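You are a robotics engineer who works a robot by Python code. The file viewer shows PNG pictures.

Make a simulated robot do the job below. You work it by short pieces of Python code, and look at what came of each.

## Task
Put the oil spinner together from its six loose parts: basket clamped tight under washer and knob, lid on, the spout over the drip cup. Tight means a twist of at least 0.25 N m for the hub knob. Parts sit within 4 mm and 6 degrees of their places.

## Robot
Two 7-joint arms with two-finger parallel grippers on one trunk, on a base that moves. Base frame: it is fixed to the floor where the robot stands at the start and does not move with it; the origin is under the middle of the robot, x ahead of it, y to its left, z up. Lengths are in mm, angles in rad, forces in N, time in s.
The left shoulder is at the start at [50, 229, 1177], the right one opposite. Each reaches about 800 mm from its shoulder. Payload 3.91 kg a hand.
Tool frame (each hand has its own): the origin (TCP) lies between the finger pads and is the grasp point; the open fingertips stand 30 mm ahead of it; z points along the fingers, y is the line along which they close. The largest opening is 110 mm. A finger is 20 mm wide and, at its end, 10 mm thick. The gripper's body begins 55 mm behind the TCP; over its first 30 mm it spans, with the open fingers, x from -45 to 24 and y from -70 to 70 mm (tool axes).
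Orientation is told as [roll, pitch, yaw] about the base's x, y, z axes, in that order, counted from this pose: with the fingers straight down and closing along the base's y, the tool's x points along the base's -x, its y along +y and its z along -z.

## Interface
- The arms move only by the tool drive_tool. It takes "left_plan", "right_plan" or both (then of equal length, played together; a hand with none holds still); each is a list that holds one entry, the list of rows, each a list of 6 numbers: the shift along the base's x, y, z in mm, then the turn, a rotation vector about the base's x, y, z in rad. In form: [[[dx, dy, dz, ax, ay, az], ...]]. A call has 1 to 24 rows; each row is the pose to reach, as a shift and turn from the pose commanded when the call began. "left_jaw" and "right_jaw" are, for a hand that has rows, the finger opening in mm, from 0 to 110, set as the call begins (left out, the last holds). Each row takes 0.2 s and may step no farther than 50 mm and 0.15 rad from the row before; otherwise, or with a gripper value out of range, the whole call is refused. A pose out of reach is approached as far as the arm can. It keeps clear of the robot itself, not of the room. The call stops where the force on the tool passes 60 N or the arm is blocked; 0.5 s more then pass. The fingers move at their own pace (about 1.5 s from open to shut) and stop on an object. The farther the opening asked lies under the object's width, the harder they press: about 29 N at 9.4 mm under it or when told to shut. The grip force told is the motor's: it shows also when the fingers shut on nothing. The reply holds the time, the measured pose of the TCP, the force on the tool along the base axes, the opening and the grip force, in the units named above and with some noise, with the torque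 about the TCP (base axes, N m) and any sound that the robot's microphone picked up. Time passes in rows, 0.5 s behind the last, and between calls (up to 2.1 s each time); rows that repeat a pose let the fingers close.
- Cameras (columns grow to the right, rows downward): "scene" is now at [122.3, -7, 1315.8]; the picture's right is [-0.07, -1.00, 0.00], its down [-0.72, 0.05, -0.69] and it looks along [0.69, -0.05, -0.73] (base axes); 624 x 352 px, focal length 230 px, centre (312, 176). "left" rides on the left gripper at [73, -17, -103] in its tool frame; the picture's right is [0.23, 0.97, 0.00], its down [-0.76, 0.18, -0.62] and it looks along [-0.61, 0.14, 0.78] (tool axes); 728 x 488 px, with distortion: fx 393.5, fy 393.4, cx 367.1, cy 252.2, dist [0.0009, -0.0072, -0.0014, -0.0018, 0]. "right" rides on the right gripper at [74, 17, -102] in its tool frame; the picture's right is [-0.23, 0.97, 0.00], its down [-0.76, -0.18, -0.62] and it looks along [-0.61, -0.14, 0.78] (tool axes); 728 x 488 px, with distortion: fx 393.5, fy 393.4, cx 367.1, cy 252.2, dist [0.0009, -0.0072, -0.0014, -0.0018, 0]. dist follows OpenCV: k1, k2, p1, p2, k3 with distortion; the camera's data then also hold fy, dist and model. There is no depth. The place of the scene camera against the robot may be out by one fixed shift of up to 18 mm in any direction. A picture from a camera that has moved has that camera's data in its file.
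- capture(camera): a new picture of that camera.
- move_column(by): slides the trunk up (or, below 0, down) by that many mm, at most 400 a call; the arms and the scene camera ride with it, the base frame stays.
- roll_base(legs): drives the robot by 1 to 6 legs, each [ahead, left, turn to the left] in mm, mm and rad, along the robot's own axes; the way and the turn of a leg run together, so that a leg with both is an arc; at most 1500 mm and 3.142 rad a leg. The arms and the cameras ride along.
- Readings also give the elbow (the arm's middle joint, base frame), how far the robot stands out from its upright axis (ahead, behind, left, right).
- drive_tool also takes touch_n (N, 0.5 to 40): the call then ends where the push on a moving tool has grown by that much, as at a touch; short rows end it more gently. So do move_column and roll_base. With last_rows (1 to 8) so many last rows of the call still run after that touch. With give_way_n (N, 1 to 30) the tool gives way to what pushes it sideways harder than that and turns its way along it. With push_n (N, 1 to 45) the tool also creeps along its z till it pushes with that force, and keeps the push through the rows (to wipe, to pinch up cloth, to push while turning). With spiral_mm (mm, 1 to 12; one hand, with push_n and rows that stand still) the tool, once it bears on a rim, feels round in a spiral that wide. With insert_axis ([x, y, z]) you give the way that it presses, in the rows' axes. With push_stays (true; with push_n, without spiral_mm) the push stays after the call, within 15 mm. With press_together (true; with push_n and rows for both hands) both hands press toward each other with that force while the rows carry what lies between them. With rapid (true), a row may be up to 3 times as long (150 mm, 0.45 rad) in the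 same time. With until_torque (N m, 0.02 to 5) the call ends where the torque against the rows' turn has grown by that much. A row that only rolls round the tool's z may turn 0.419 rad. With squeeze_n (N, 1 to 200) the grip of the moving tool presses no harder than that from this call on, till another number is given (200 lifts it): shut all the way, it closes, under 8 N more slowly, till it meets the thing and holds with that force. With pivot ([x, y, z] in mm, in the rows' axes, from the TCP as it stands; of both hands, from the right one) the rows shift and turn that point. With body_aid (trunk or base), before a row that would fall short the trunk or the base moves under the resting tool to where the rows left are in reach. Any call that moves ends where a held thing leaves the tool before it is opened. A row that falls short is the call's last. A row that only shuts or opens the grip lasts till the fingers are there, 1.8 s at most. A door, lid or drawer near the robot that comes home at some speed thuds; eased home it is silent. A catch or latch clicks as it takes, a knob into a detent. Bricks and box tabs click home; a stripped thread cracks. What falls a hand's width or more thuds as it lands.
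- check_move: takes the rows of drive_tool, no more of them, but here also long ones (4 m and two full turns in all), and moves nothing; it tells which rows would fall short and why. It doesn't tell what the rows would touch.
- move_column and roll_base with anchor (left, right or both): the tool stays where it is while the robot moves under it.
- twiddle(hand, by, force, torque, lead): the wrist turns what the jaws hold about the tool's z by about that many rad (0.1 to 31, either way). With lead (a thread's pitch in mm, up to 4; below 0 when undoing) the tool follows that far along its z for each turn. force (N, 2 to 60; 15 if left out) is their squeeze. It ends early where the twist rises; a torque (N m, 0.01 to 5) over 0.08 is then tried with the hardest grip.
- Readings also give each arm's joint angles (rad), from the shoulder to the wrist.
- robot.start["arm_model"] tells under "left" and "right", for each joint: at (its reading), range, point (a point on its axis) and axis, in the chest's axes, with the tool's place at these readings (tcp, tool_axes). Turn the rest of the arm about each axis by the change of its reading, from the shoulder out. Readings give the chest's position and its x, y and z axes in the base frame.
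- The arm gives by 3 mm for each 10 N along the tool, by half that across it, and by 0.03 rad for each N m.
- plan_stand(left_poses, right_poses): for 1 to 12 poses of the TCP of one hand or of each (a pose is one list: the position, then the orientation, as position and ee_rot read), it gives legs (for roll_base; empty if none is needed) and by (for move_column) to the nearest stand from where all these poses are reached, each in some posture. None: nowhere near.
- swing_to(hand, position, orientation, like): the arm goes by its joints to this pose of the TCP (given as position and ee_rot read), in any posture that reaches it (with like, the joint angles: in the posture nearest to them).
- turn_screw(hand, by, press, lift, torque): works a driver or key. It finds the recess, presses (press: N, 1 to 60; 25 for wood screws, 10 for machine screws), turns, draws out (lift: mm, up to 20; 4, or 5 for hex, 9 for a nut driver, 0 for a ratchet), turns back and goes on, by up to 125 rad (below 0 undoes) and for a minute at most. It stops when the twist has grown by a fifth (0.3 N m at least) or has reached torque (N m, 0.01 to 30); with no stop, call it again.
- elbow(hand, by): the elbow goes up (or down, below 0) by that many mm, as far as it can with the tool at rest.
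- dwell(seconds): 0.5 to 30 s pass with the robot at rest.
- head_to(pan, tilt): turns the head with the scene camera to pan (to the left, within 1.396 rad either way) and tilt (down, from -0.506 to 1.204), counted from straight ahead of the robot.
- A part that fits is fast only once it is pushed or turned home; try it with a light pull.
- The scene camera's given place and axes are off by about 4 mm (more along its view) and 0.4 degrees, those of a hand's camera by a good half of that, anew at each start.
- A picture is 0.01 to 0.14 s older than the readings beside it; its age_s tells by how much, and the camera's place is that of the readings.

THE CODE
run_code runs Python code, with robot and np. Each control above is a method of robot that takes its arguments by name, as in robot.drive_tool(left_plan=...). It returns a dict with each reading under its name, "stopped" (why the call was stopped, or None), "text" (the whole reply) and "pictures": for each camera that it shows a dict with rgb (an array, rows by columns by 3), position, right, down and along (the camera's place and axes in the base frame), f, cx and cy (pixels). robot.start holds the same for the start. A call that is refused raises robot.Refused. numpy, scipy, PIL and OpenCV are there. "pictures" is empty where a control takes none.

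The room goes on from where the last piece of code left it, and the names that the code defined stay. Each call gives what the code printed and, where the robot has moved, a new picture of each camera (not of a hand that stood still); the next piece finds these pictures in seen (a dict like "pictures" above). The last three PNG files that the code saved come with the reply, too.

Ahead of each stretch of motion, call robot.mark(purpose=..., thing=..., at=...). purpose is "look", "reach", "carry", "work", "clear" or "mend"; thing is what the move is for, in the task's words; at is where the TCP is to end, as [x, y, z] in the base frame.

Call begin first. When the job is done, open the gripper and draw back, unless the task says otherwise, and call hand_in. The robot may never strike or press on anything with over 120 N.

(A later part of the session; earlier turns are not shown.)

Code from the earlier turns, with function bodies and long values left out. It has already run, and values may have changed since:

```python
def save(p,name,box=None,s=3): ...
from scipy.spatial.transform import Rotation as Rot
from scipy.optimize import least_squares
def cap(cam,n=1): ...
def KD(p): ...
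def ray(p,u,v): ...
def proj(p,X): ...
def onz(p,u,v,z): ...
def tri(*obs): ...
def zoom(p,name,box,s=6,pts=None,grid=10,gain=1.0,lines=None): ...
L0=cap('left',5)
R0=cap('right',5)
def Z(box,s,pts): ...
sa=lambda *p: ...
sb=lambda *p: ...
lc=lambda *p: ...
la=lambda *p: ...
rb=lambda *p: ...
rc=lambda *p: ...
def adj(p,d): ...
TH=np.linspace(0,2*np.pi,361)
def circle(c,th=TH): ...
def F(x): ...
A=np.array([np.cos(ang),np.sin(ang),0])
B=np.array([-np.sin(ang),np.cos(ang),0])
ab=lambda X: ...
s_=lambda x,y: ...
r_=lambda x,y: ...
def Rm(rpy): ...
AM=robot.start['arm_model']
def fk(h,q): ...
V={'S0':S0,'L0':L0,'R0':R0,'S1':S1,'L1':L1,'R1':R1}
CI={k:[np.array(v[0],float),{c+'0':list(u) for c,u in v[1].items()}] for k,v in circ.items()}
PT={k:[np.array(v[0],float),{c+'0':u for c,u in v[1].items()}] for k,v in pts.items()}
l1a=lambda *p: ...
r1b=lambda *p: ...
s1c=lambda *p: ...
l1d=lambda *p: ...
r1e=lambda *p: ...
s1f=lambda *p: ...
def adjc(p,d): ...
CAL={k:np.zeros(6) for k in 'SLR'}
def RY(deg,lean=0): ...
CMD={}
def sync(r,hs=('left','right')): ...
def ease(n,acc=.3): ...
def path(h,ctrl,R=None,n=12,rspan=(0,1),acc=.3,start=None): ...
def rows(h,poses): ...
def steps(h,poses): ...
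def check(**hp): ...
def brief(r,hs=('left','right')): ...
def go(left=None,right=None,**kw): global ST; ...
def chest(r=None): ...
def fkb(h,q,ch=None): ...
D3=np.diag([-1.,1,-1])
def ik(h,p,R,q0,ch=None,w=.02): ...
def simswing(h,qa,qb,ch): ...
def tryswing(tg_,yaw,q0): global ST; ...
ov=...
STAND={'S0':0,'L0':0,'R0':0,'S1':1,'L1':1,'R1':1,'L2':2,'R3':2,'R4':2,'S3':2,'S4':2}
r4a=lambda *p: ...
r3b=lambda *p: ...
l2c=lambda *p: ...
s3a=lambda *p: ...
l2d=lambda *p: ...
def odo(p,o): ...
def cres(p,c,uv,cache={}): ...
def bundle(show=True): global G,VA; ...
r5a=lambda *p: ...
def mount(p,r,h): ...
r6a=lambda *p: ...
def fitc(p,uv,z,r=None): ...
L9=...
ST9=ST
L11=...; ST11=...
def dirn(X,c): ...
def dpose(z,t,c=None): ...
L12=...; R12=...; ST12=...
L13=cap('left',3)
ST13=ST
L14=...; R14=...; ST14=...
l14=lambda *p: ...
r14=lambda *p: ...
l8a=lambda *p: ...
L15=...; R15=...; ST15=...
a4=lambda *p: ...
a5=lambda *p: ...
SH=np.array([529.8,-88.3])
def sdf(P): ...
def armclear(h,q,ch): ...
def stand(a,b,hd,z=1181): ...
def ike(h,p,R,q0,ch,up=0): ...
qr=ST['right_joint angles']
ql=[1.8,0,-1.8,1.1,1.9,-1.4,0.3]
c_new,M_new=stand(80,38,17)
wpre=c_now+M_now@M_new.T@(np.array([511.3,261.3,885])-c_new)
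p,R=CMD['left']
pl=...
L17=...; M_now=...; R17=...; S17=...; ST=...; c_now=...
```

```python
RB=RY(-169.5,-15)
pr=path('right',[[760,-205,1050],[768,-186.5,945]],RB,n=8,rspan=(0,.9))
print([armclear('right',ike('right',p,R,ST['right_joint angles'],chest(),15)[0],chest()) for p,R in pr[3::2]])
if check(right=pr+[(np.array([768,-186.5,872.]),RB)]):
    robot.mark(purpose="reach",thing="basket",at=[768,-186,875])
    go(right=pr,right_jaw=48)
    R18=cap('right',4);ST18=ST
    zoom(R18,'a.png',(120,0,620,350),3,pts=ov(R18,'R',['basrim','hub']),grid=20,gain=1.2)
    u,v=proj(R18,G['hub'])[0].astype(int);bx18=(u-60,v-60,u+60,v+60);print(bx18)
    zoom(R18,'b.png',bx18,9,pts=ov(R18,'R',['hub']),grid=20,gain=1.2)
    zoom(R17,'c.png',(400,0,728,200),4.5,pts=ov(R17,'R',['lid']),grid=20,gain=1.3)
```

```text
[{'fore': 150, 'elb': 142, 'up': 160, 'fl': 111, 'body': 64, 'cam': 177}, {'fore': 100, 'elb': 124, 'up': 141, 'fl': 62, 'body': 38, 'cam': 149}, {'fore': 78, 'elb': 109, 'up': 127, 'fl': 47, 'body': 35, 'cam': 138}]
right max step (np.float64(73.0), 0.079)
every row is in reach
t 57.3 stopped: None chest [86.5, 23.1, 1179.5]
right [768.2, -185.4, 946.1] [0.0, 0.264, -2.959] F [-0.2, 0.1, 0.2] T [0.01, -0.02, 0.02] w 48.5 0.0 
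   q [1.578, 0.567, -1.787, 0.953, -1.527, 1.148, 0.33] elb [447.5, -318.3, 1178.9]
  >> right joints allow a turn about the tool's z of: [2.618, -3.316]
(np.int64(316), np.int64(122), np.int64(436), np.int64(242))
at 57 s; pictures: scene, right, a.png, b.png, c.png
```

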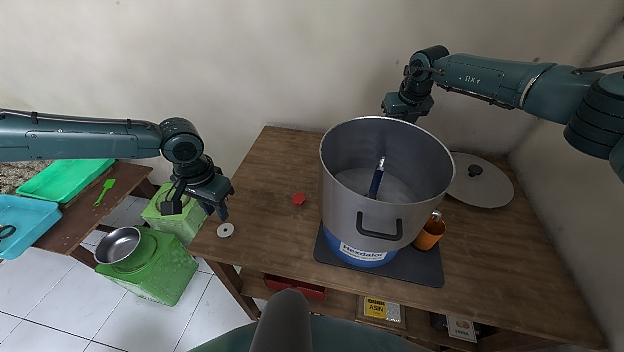

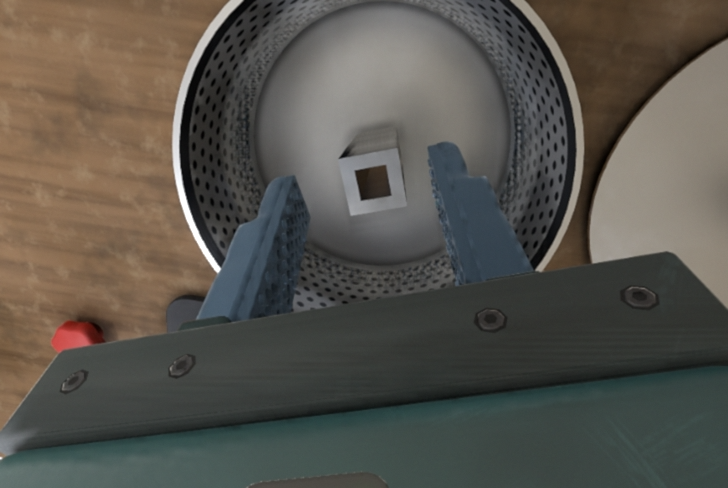

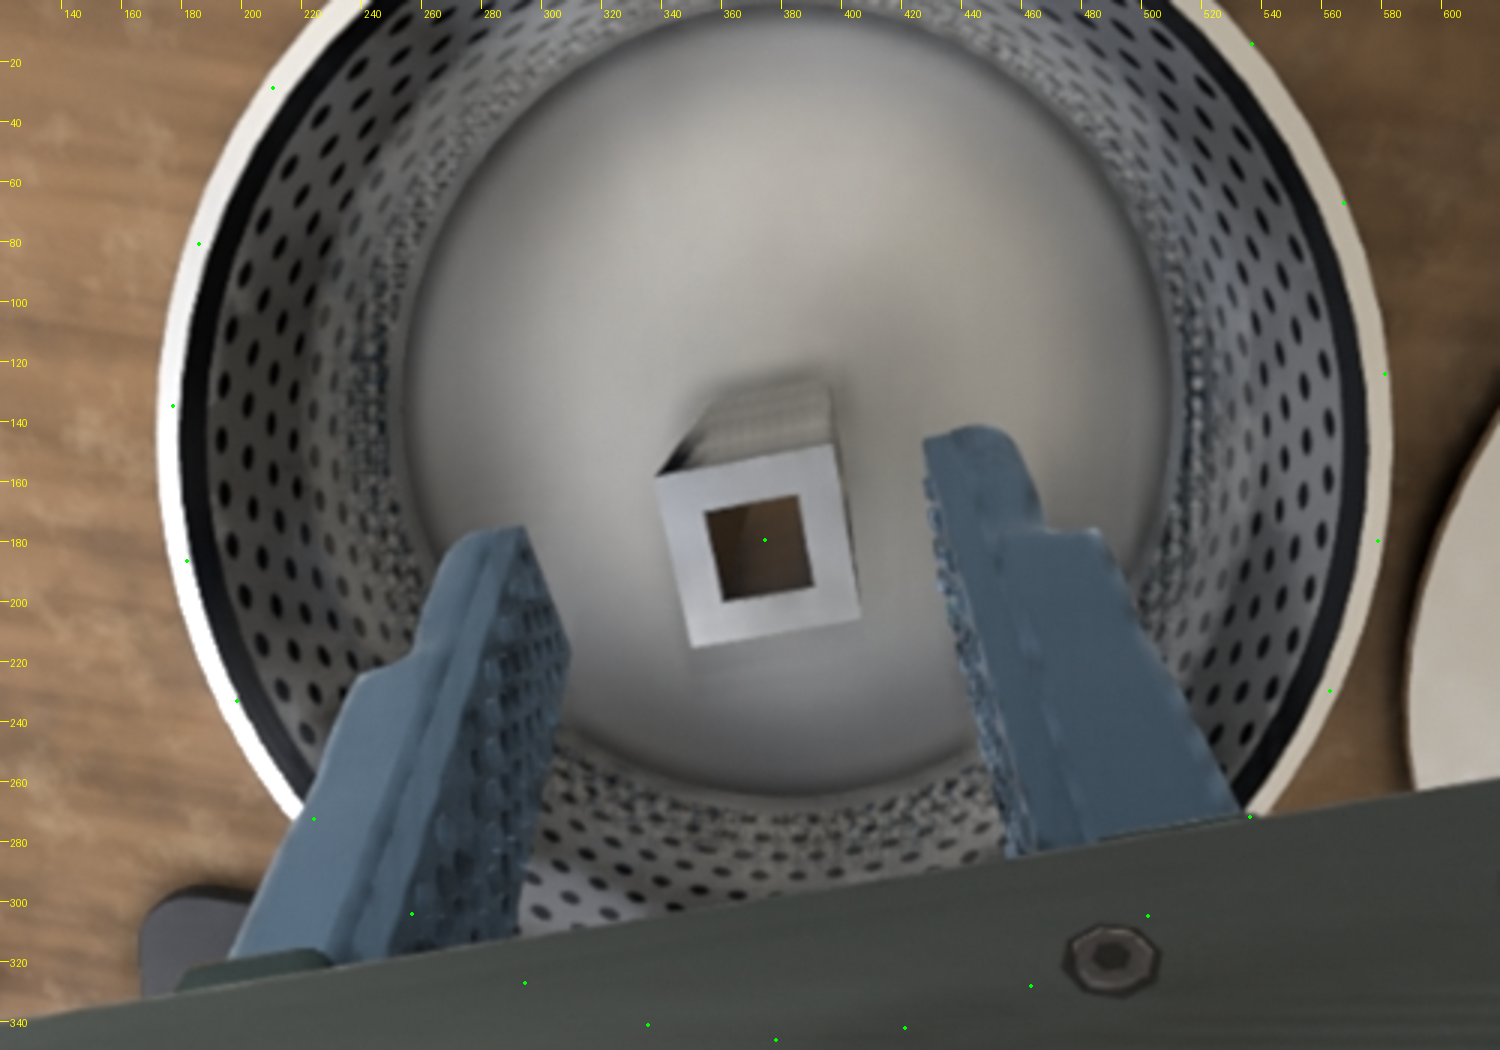

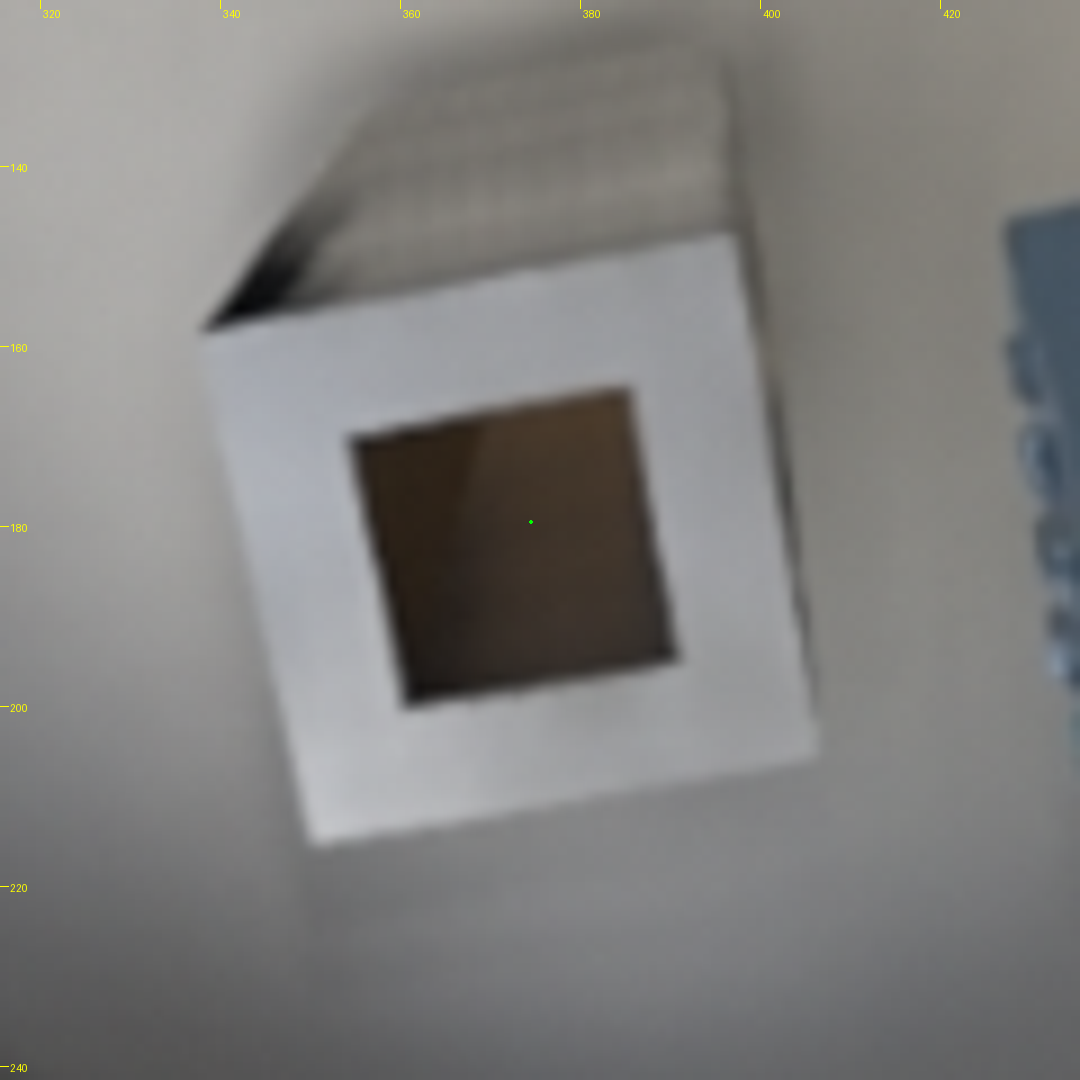

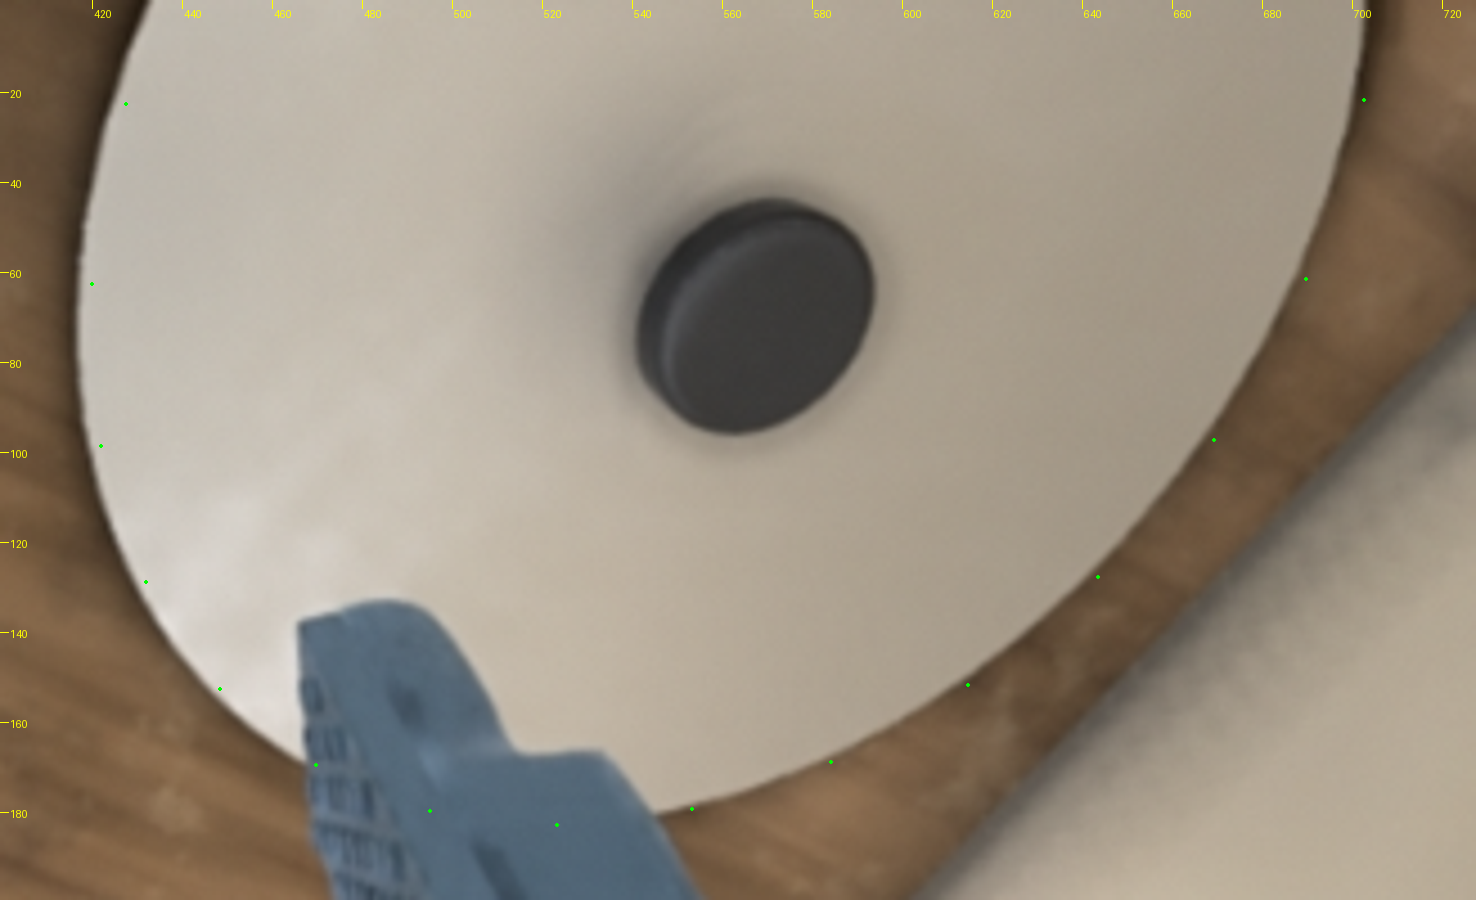

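```python
r18a=lambda *p:Z((120,0),3,p); r18b=lambda *p:Z((316,122),9,p); r17c=lambda *p:Z((400,0),4.5,p); s17=lambda *p:Z((160,90),4,p); l15=lambda *p:Z((490,100),4,p)
V.update(R17=R17,R18=R18,S17=S17,L17=L17,L15=L15)
for k in ('R17','R18','S17','L17'): STAND[k]=4
STAND['L15']=3;CUR=4
hubin=r18b((346,435),(633,385),(681,662),(402,711));hubout=r18b((198,332),(737,233),(820,757),(310,848))
q=np.array([onz(adjc(R18,CAL['R']),*u,877) for u in hubin]);PT['hub'][1]['R18']=tuple(proj(adjc(R18,CAL['R']),q.mean(0))[0])
CI['basrim'][1]['R18']=r18a((325,15),(250,112),(190,250),(168,430),(190,600),(240,720),(290,795),(1225,15),(1300,120),(1355,260),(1380,450),(1360,610),(1310,730),(1265,800))
CI['lid'][1].update(R17=r17c((135,35),(90,180),(77,330),(105,510),(180,660),(280,750),(690,808),(900,720),(1100,565),(1250,370),(1335,170),(1362,30)),R18=r18a((1490,440),(1440,545),(1409,680),(1415,770)),S17=s17((1200,441),(1320,472),(1400,447),(1416,400),(1380,335),(1300,279),(1200,249)))
PT['shafttop'][1].update(S17=s17((892,270))[0],L15=l15((906,1001))[0])
PT['sqNL'][1].update(L15=l15((789,690))[0]);PT['sqNR'][1].update(L15=l15((620,754))[0])
PT['knob'][1].update(S17=s17((554,432))[0])
PT['washerhole'][1].update(S17=s17((261,559))[0])
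PT['lidknob']=[np.array([728,-451,825.]),{'R17':r17c((770,325))[0],'S17':s17((1263,315))[0]}]
from scipy.ndimage import map_coordinates,gaussian_filter
def edges(p,c,th,span=3,sign=-1,ch=None):
    g=np.asarray(p['rgb'],float);g=g.mean(2) if ch is None else g@np.array(ch);out=[]
    rr=np.linspace(c[3]-span,c[3]+span,61)
    for t in th:
        uv=proj(p,np.stack([c[0]+rr*np.cos(t),c[1]+rr*np.sin(t),np.full(61,c[2])],1))
        d=np.gradient(gaussian_filter(map_coordinates(g,[uv[:,1],uv[:,0]],order=1),2))*sign
        out.append(tuple(uv[np.argmax(d)]))
    return out
CI['washer'][1]['L17']=edges(adjc(L17,CAL['L']),G['washer'],TH[:-1:30])
bundle()
for uv in (hubin,hubout):
    q=np.array([onz(VA['R18'],*u,G['hub'][2]) for u in uv]);print(q.mean(0),[(dirn(q[(i+1)%4],q[i]),np.linalg.norm(q[(i+1)%4]-q[i]).round(1)) for i in range(4)])
zoom(L17,'a.png',(310,60,430,180),8,pts=CI['washer'][1]['L17'],grid=20,gain=1.3)
```

```text
173.106034061508 834 {'S': array([-1.74,  1.52,  6.14, -0.71,  8.66, -2.29]), 'L': array([ 0.35,  0.03, -0.77, -2.28,  0.58, -1.13]), 'R': array([ 1.76,  1.53,  1.89,  3.59, -2.41, -3.4 ])} {0: array([ 0.7 ,  1.34, -0.85]), 1: array([ 0.86,  2.76, -1.49]), 2: array([0.43, 0.34, 0.94]), 3: array([ 0.15,  2.03, -1.24]), 4: array([0., 0., 0.])}
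cuprim [526.5  107.92 853.83  28.06]
drumrim [826.37 116.96 945.64 113.82]
drumbot [826.09 116.61 793.75 115.74]
basrim [ 769.83 -184.46  885.18   91.16]
washer [511.86 263.08 787.5   21.27]
ring [ 502.71 -232.56  792.6    30.6 ]
lid [ 727.19 -449.98  789.99  118.33]
basetop [529.55 -86.61 890.27  99.16]
hole [826.15 116.81 808.88  15.81]
holeO [826.23 116.85 808.88  21.25]
cup2 [451.6   77.33 851.41  28.69]
washerhole [511.85 263.06 787.5 ]
shafttop [ 529.4   -86.61 1034.03]
hub [ 769.35 -184.39  878.33]
lab1 [ 434.75 -119.15  862.56]
lab2 [ 434.36 -119.24  821.59]
knob [612.5   82.59 801.24]
collar [529.39 -86.72 914.81]
sqNL [ 524.01  -78.68 1007.98]
sqNR [ 521.4   -92.45 1008.21]
spoutroot [714.35 138.46 806.28]
lidknob [ 728.24 -451.15  824.95]
[ 769.05 -184.41  878.33] [(-81.4, np.float64(15.2)), (-171.0, np.float64(14.9)), (99.3, np.float64(15.2)), (8.8, np.float64(15.1))]
[ 769.05 -184.41  878.33] [(-81.1, np.float64(28.2)), (-171.1, np.float64(27.9)), (99.7, np.float64(28.2)), (8.8, np.float64(28.4))]
at 57 s; pictures: a.png
```

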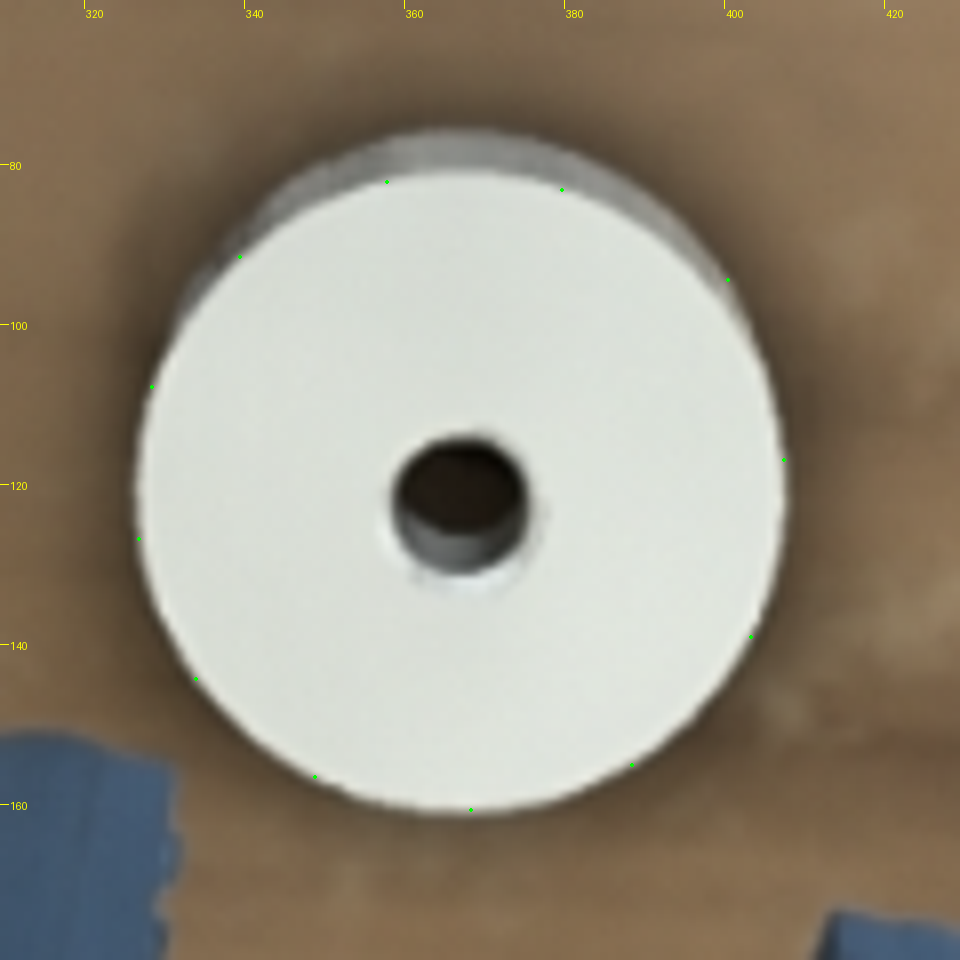

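```python
MP={'right':[(R0,robot.start),(R12,ST12),(R14,ST14),(R15,ST15),(R18,ST18)],'left':[(L0,robot.start),(L9,ST9),(L11,ST11),(L12,ST12),(L13,ST13),(L14,ST14),(L15,ST15),(L17,ST18)]}
MT={}
for h in MP:
    ms=[mount(p,r,h) for p,r in MP[h]];print(h,np.array([m['position'] for m in ms]).round(1).tolist())
    MT[h]=(np.array([74,17,-102.]) if h=='right' else np.array([73,-17,-103.]),Rot.from_matrix([np.stack([m['right'],m['down'],m['along']],1) for m in ms]).mean().as_matrix())
def tcpc(p,h):
    R=np.stack([p['right'],p['down'],p['along']],1)@MT[h][1].T
    return p['position']-R@MT[h][0],R
print(tcpc(R18,'right')[0],ST['right_position'],CMD['right'][0])
now=(tcpc(R18,'right')[0]+np.array(ST['right_position']))/2
RB=RY(-171,-15);t=np.array([765.2,-185.0,872])+CMD['right'][0]-now
pr=path('right',[t+[0,0,35],t],RB,n=6,rspan=(0,.5))
if check(right=pr):
    robot.mark(purpose="reach",thing="basket",at=[765,-185,872])
    go(right=pr)
    R19=cap('right',2)
    zoom(R19,'a.png',(200,100,560,350),4,pts=ov(R19,'R',['basrim','hub']),grid=20,gain=1.2)
```

```text
right [[73.4, 16.2, -105.1], [73.9, 16.7, -103.5], [73.9, 16.7, -103.6], [73.9, 16.7, -103.6], [74.2, 17.2, -102.2]]
left [[72.7, -15.9, -101.7], [74.3, -18.1, -102.5], [71.1, -16.0, -103.9], [73.4, -17.1, -103.7], [72.5, -16.7, -102.6], [73.3, -18.4, -103.7], [73.5, -16.5, -104.0], [72.4, -15.5, -102.2]]
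[ 768.35 -185.72  946.31] [768.2, -185.4, 946.1] [ 768.  -186.5  945. ]
right max step (np.float64(17.7), 0.012)
every row is in reach
t 58.9 stopped: None chest [86.5, 23.1, 1179.5]
right [766.3, -184.8, 871.5] [0.0, 0.265, -2.984] F [0.6, 0.4, 0.6] T [0.03, 0.01, -0.03] w 48.5 0.0 
   q [1.445, 0.527, -1.801, 0.881, -1.559, 1.023, 0.347] elb [450.4, -305.5, 1137.0]
  >> right joints allow a turn about the tool's z of: [2.618, -3.316]
at 59 s; pictures: scene, right, a.png
```

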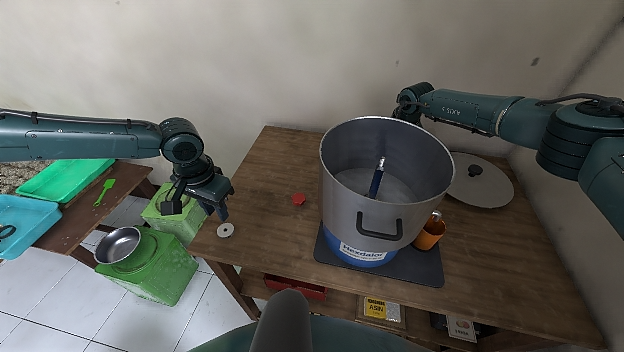

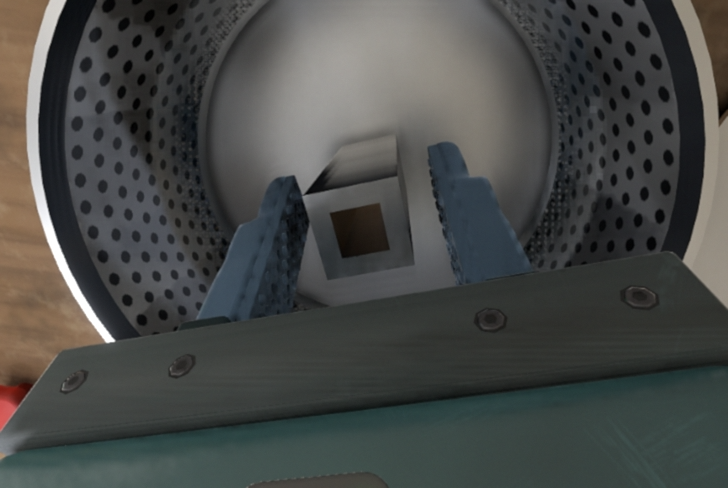

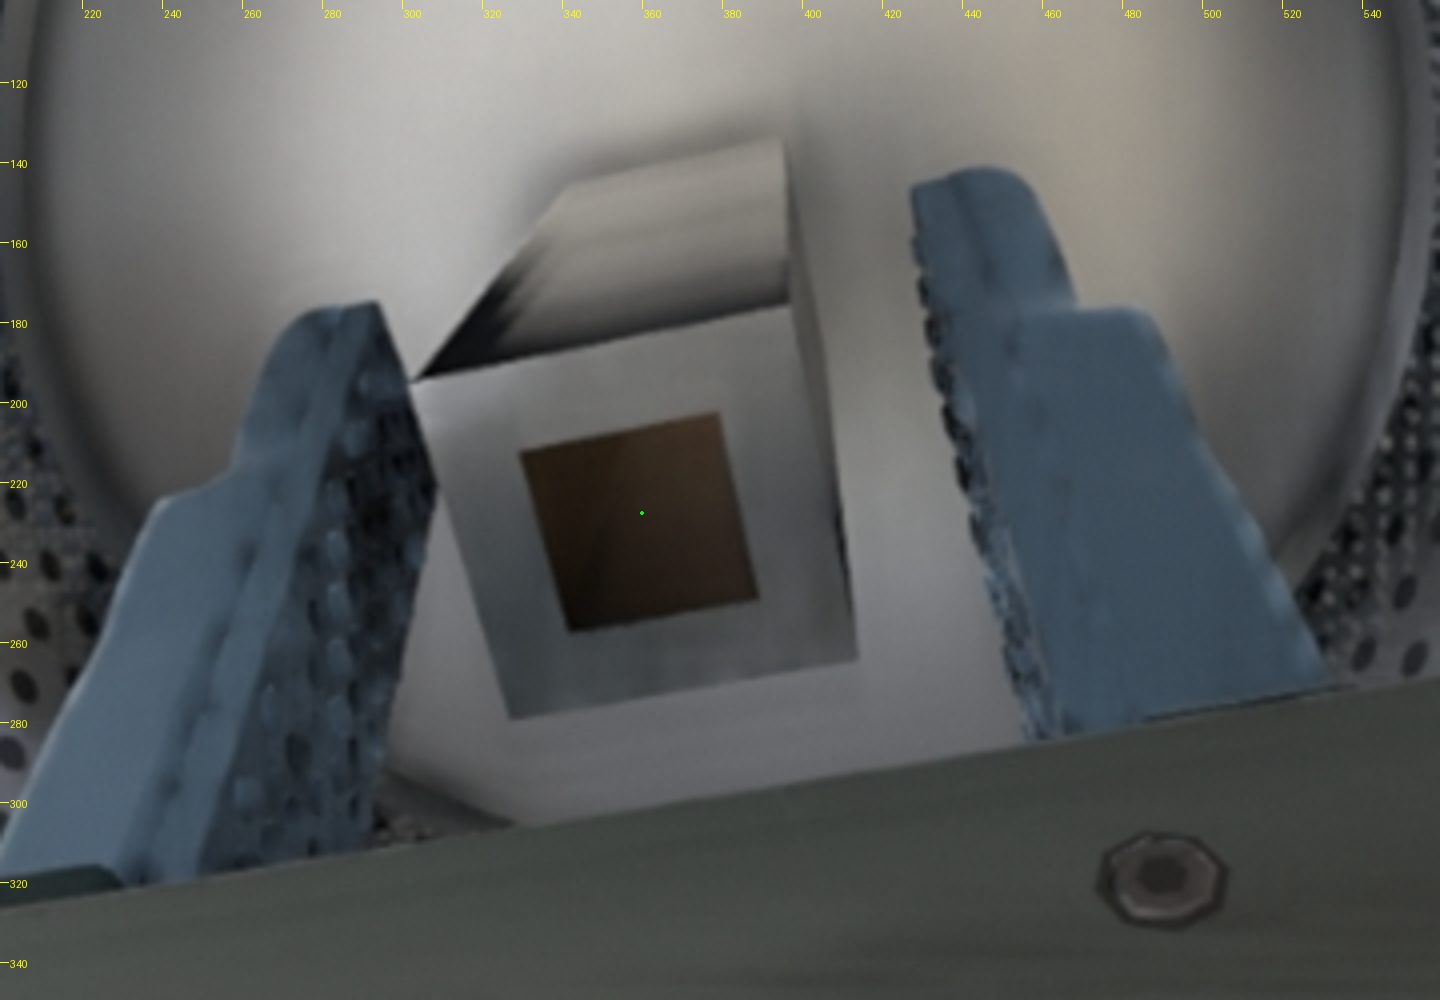

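```python
ST19=ST
r19=lambda *p:Z((200,100),4,p)
hin19=r19((519,452),(719,411),(761,599),(568,634))
hub19=np.array([onz(adjc(R19,CAL['R']),*u,878.3) for u in hin19]).mean(0);print(hub19,tcpc(R19,'right')[0])
p,R=CMD['right']
go(right=[(p,R)],right_jaw=0,squeeze_n=200)
R20=cap('right',2);ST20=ST
if 24<ST['right_grip_width']<30:
    offB=RY(-171).inv().apply(hub19-(tcpc(R19,'right')[0]+np.array(ST19['right_position']))/2);print(offB)
    sh=G['shafttop'][:2].copy();RB2=RY(-190.5,-15)
    tb=np.r_[sh,0]-RY(-190.5).apply(offB)*[1,1,0]
    pr=path('right',[p+[0,0,40],p+[-3,-40,120],p+[-5,-42,295],[640,-160,1172],tb+[0,0,1172],tb+[0,0,1137]],RB2,n=20,acc=.25,rspan=(.3,.9))
    print([(round(np.linalg.norm(c[:2]-sh)),round(c[2]-92)) for c,_ in pr])
    print([int(sdf(np.vstack([circle([c[0]+3,c[1],c[2]+dz,93],TH[::10]) for dz in np.linspace(-92,14,12)])).min()) for c,_ in pr])
    if check(right=pr):
        robot.mark(purpose="carry",thing="basket",at=[float(tb[0]),float(tb[1]),1007])
        go(right=pr)
        R21=cap('right',3);S21=cap('scene',3);ST21=ST
        zoom(R21,'a.png',(0,0,728,350),2,pts=hin19,grid=40,gain=1.2)
        zoom(S21,'b.png',(300,40,500,260),6,pts=np.vstack([ov(S21,'S',['shafttop'])]+[proj(adjc(S21,CAL['S']),circle([*sh,z,r_],TH[::10])) for z,r_ in ((1150.5,91.2),(1045,90),(1045,113.7))]),grid=20,gain=1.4)
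        zoom(R20,'c.png',(0,0,728,350),2,pts=hin19,grid=40,gain=1.2)
```

```text
[ 768.24 -184.29  878.3 ] [ 764.63 -184.76  872.73]
t 59.7 stopped: None chest [86.5, 23.1, 1179.5]
right [766.2, -184.6, 871.5] [0.0, 0.265, -2.982] F [0.2, -1.1, -0.2] T [0.01, 0.0, 0.05] w 27.8 29.2 
   q [1.445, 0.527, -1.801, 0.883, -1.559, 1.023, 0.347] elb [450.4, -305.5, 1137.0]
  >> left_mean force: [0.07, -0.39, 0.05]
  >> right_mean force: [-0.02, 0.12, -0.13]
  >> right joints allow a turn about the tool's z of: [2.618, -3.316]
[-2.82 -0.06  6.19]
[(256, 783), (256, 794), (257, 813), (259, 838), (264, 869), (268, 905), (270, 942), (271, 980), (268, 1017), (254, 1052), (224, 1073), (186, 1078), (149, 1079), (111, 1080), (74, 1080), (40, 1079), (15, 1072), (2, 1059), (3, 1049), (3, 1045)]
[48, 48, 49, 52, 41, 24, 26, 26, 24, 35, 31, 30, 31, 32, 33, 31, 24, 21, 17, 16]
right max step (np.float64(37.6), 0.038)
every row is in reach
t 64.1 stopped: None chest [86.2, 22.4, 1181.2]
right [526.6, -84.7, 1135.8] [-0.002, 0.262, 2.956] F [0.2, -0.1, -3.9] T [-0.01, 0.0, 0.0] w 27.8 29.0 
   q [2.105, 0.73, -1.724, 1.984, -1.389, 1.592, 1.524] elb [392.9, -364.9, 1303.4]
  >> right joints allow a turn about the tool's z of: [1.745, -4.538]
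at 64 s; pictures: scene, right, a.png, b.png, c.png
```

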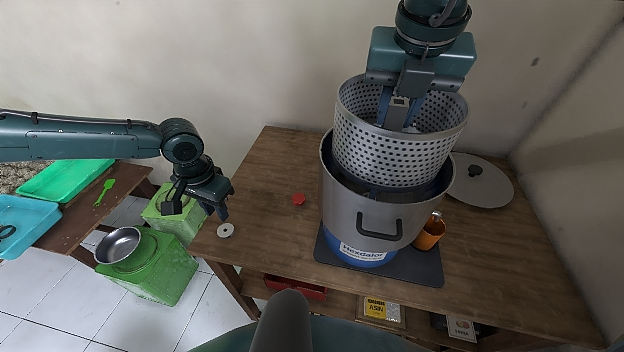

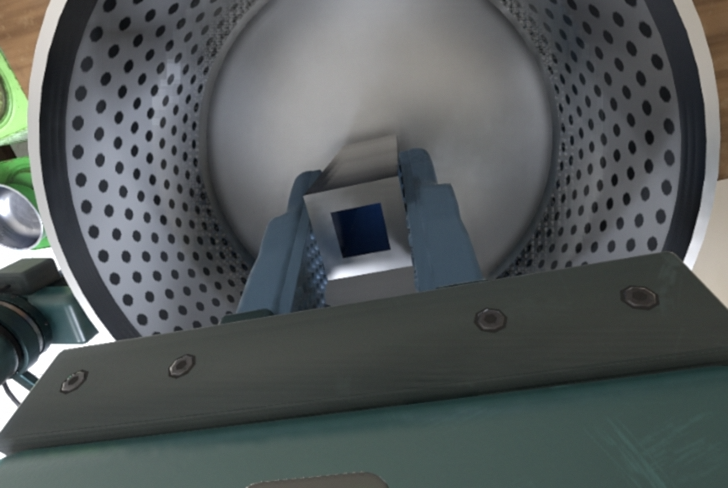

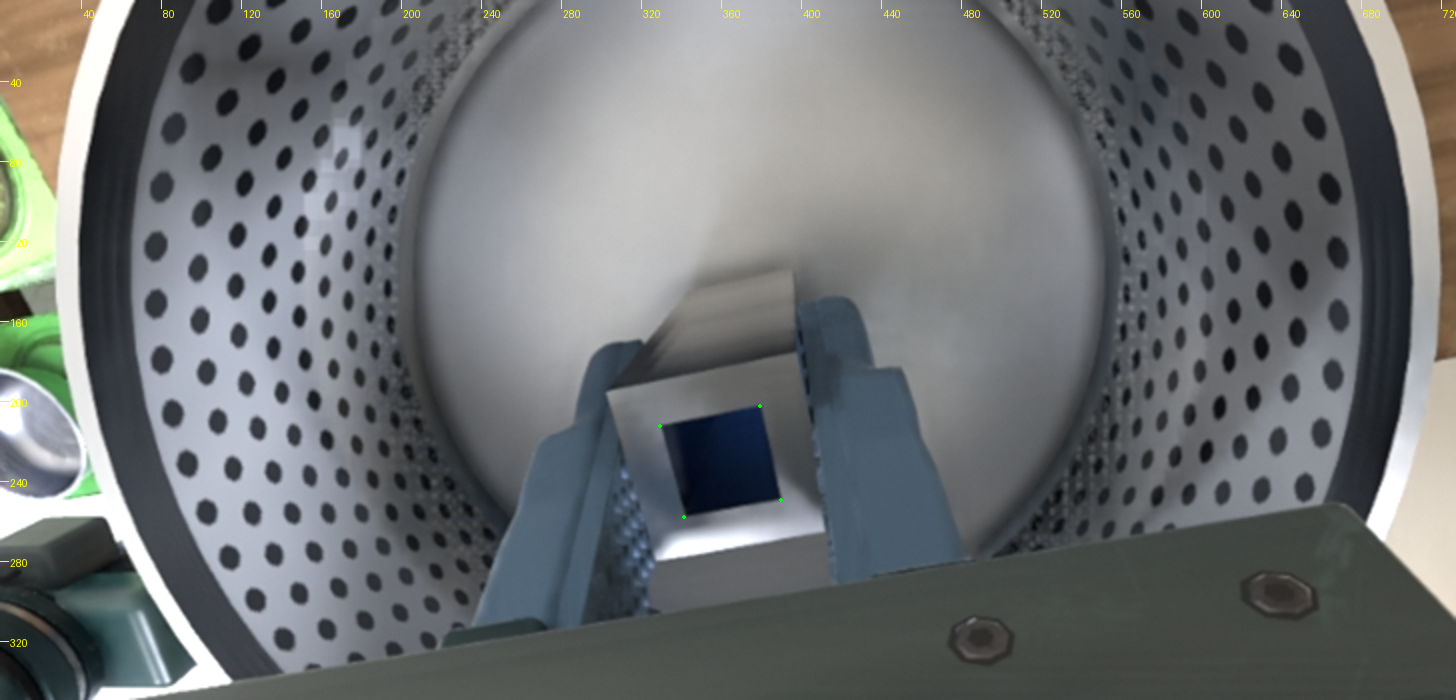

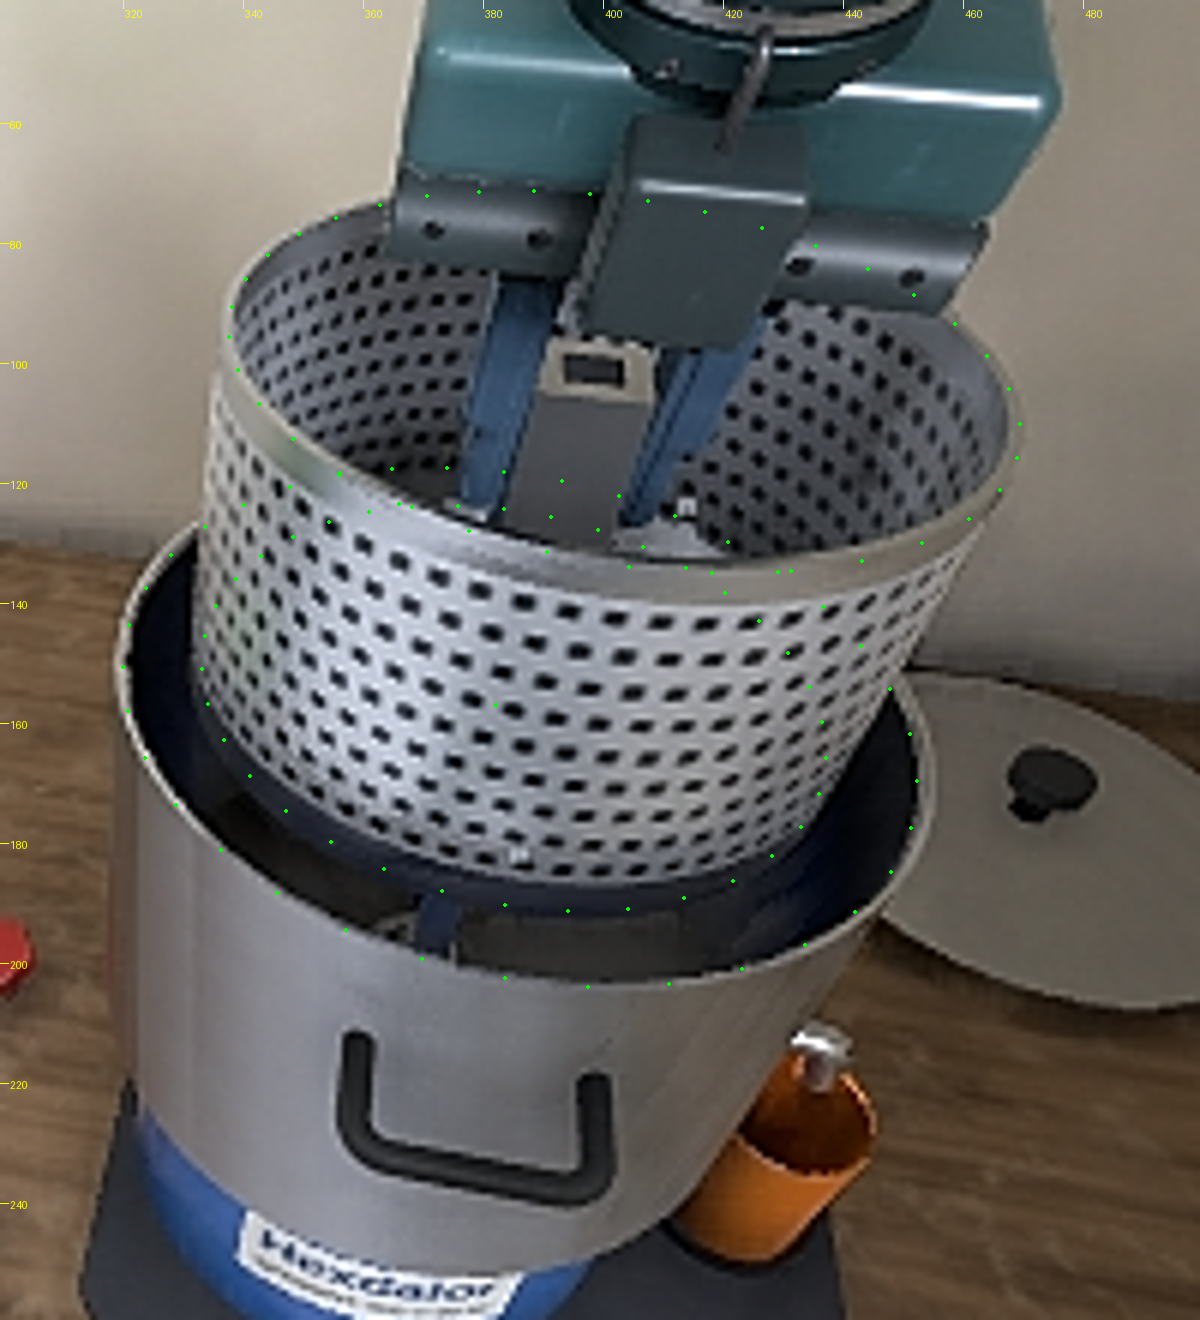

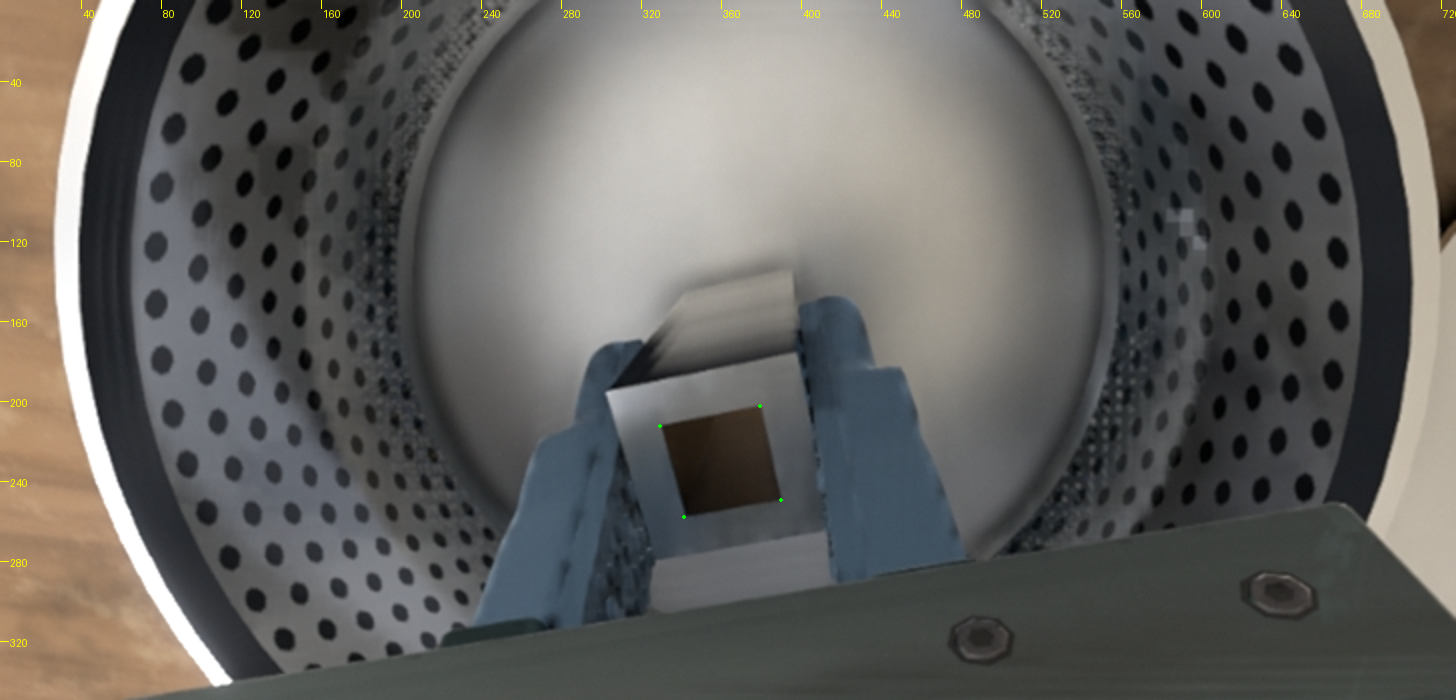

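```python
hin21=[(u+1,v) for u,v in hin19]
q=np.array([onz(adjc(R21,CAL['R']),*u,tcpc(R21,'right')[0][2]+5.6) for u in hin21]);print(q.mean(0),sh,[dirn(q[(i+1)%4],q[i]) for i in range(4)])
p,R=CMD['right'];c=p[:2]+(sh-q.mean(0)[:2])*.5
go(right=[(np.r_[c,z],R) for z in np.arange(1132,1076,-5.)],touch_n=6)
```

```text
[ 529.31  -85.14 1143.41] [529.4  -86.61] [-100.0, 169.9, 79.7, -10.6]
t 66.9 stopped: None chest [86.2, 22.2, 1180.7]
right [526.7, -88.2, 1077.0] [0.004, 0.264, 2.959] F [-0.6, -2.7, -3.6] T [-0.16, 0.04, 0.01] w 27.8 29.5 
   q [2.023, 0.742, -1.813, 2.058, -1.51, 1.489, 1.583] elb [401.0, -369.2, 1279.4]
  >> right joints allow a turn about the tool's z of: [1.396, -4.538]
at 67 s; pictures: scene, right
```

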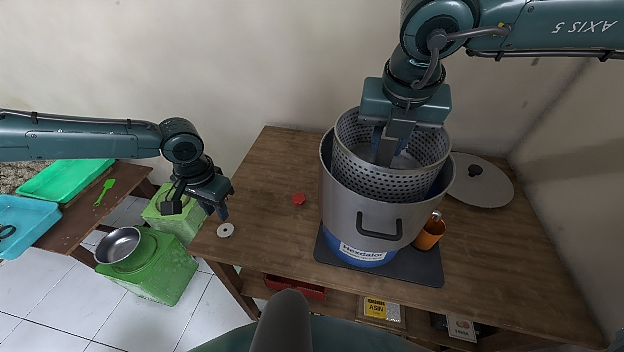

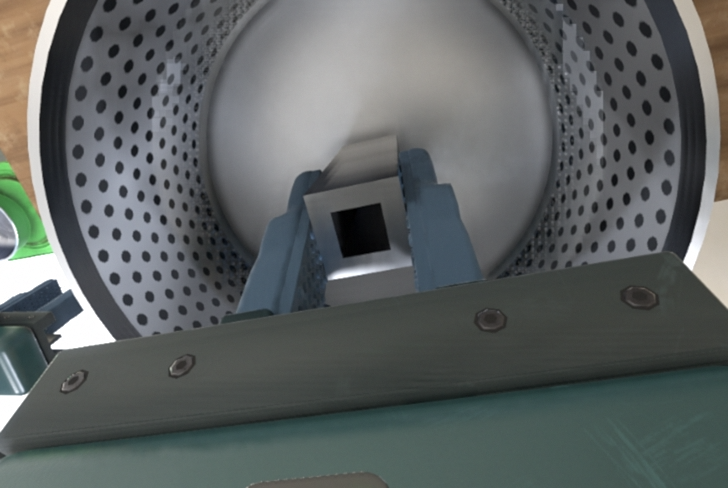

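```python
c=c+[-.1,-.6]
go(right=[(np.r_[c,z],R) for z in list(np.arange(1072,1011,-5.))+[1009,1007,1005.5,1004,1002.5,1001]],touch_n=7)
R22=cap('right',3);ST22=ST
zoom(R22,'a.png',(260,130,480,330),5,grid=20,gain=1.3,pts=ov(R22,'R',['shafttop']))
```

```text
t 70.9 stopped: stopped in row 18 (right hand): the force on the tool changed by as much as was asked; the commanded pose now lies on the row's line, as far along as the tool got chest [86.1, 22.1, 1180.7]
right [526.6, -87.2, 1008.0] [0.0, 0.264, 2.955] F [-0.8, -3.9, -2.6] T [0.0, -0.05, 0.0] w 27.8 28.7 
   q [1.885, 0.744, -1.888, 2.1, -1.688, 1.386, 1.655] elb [413.8, -366.6, 1247.4]
  >> right joints allow a turn about the tool's z of: [1.396, -4.538]
  >> stopped in row 18 (right hand): the force on the tool changed by as much as was asked; the commanded pose now lies on the row's line, as far along as the tool got
at 71 s; pictures: scene, right, a.png
```

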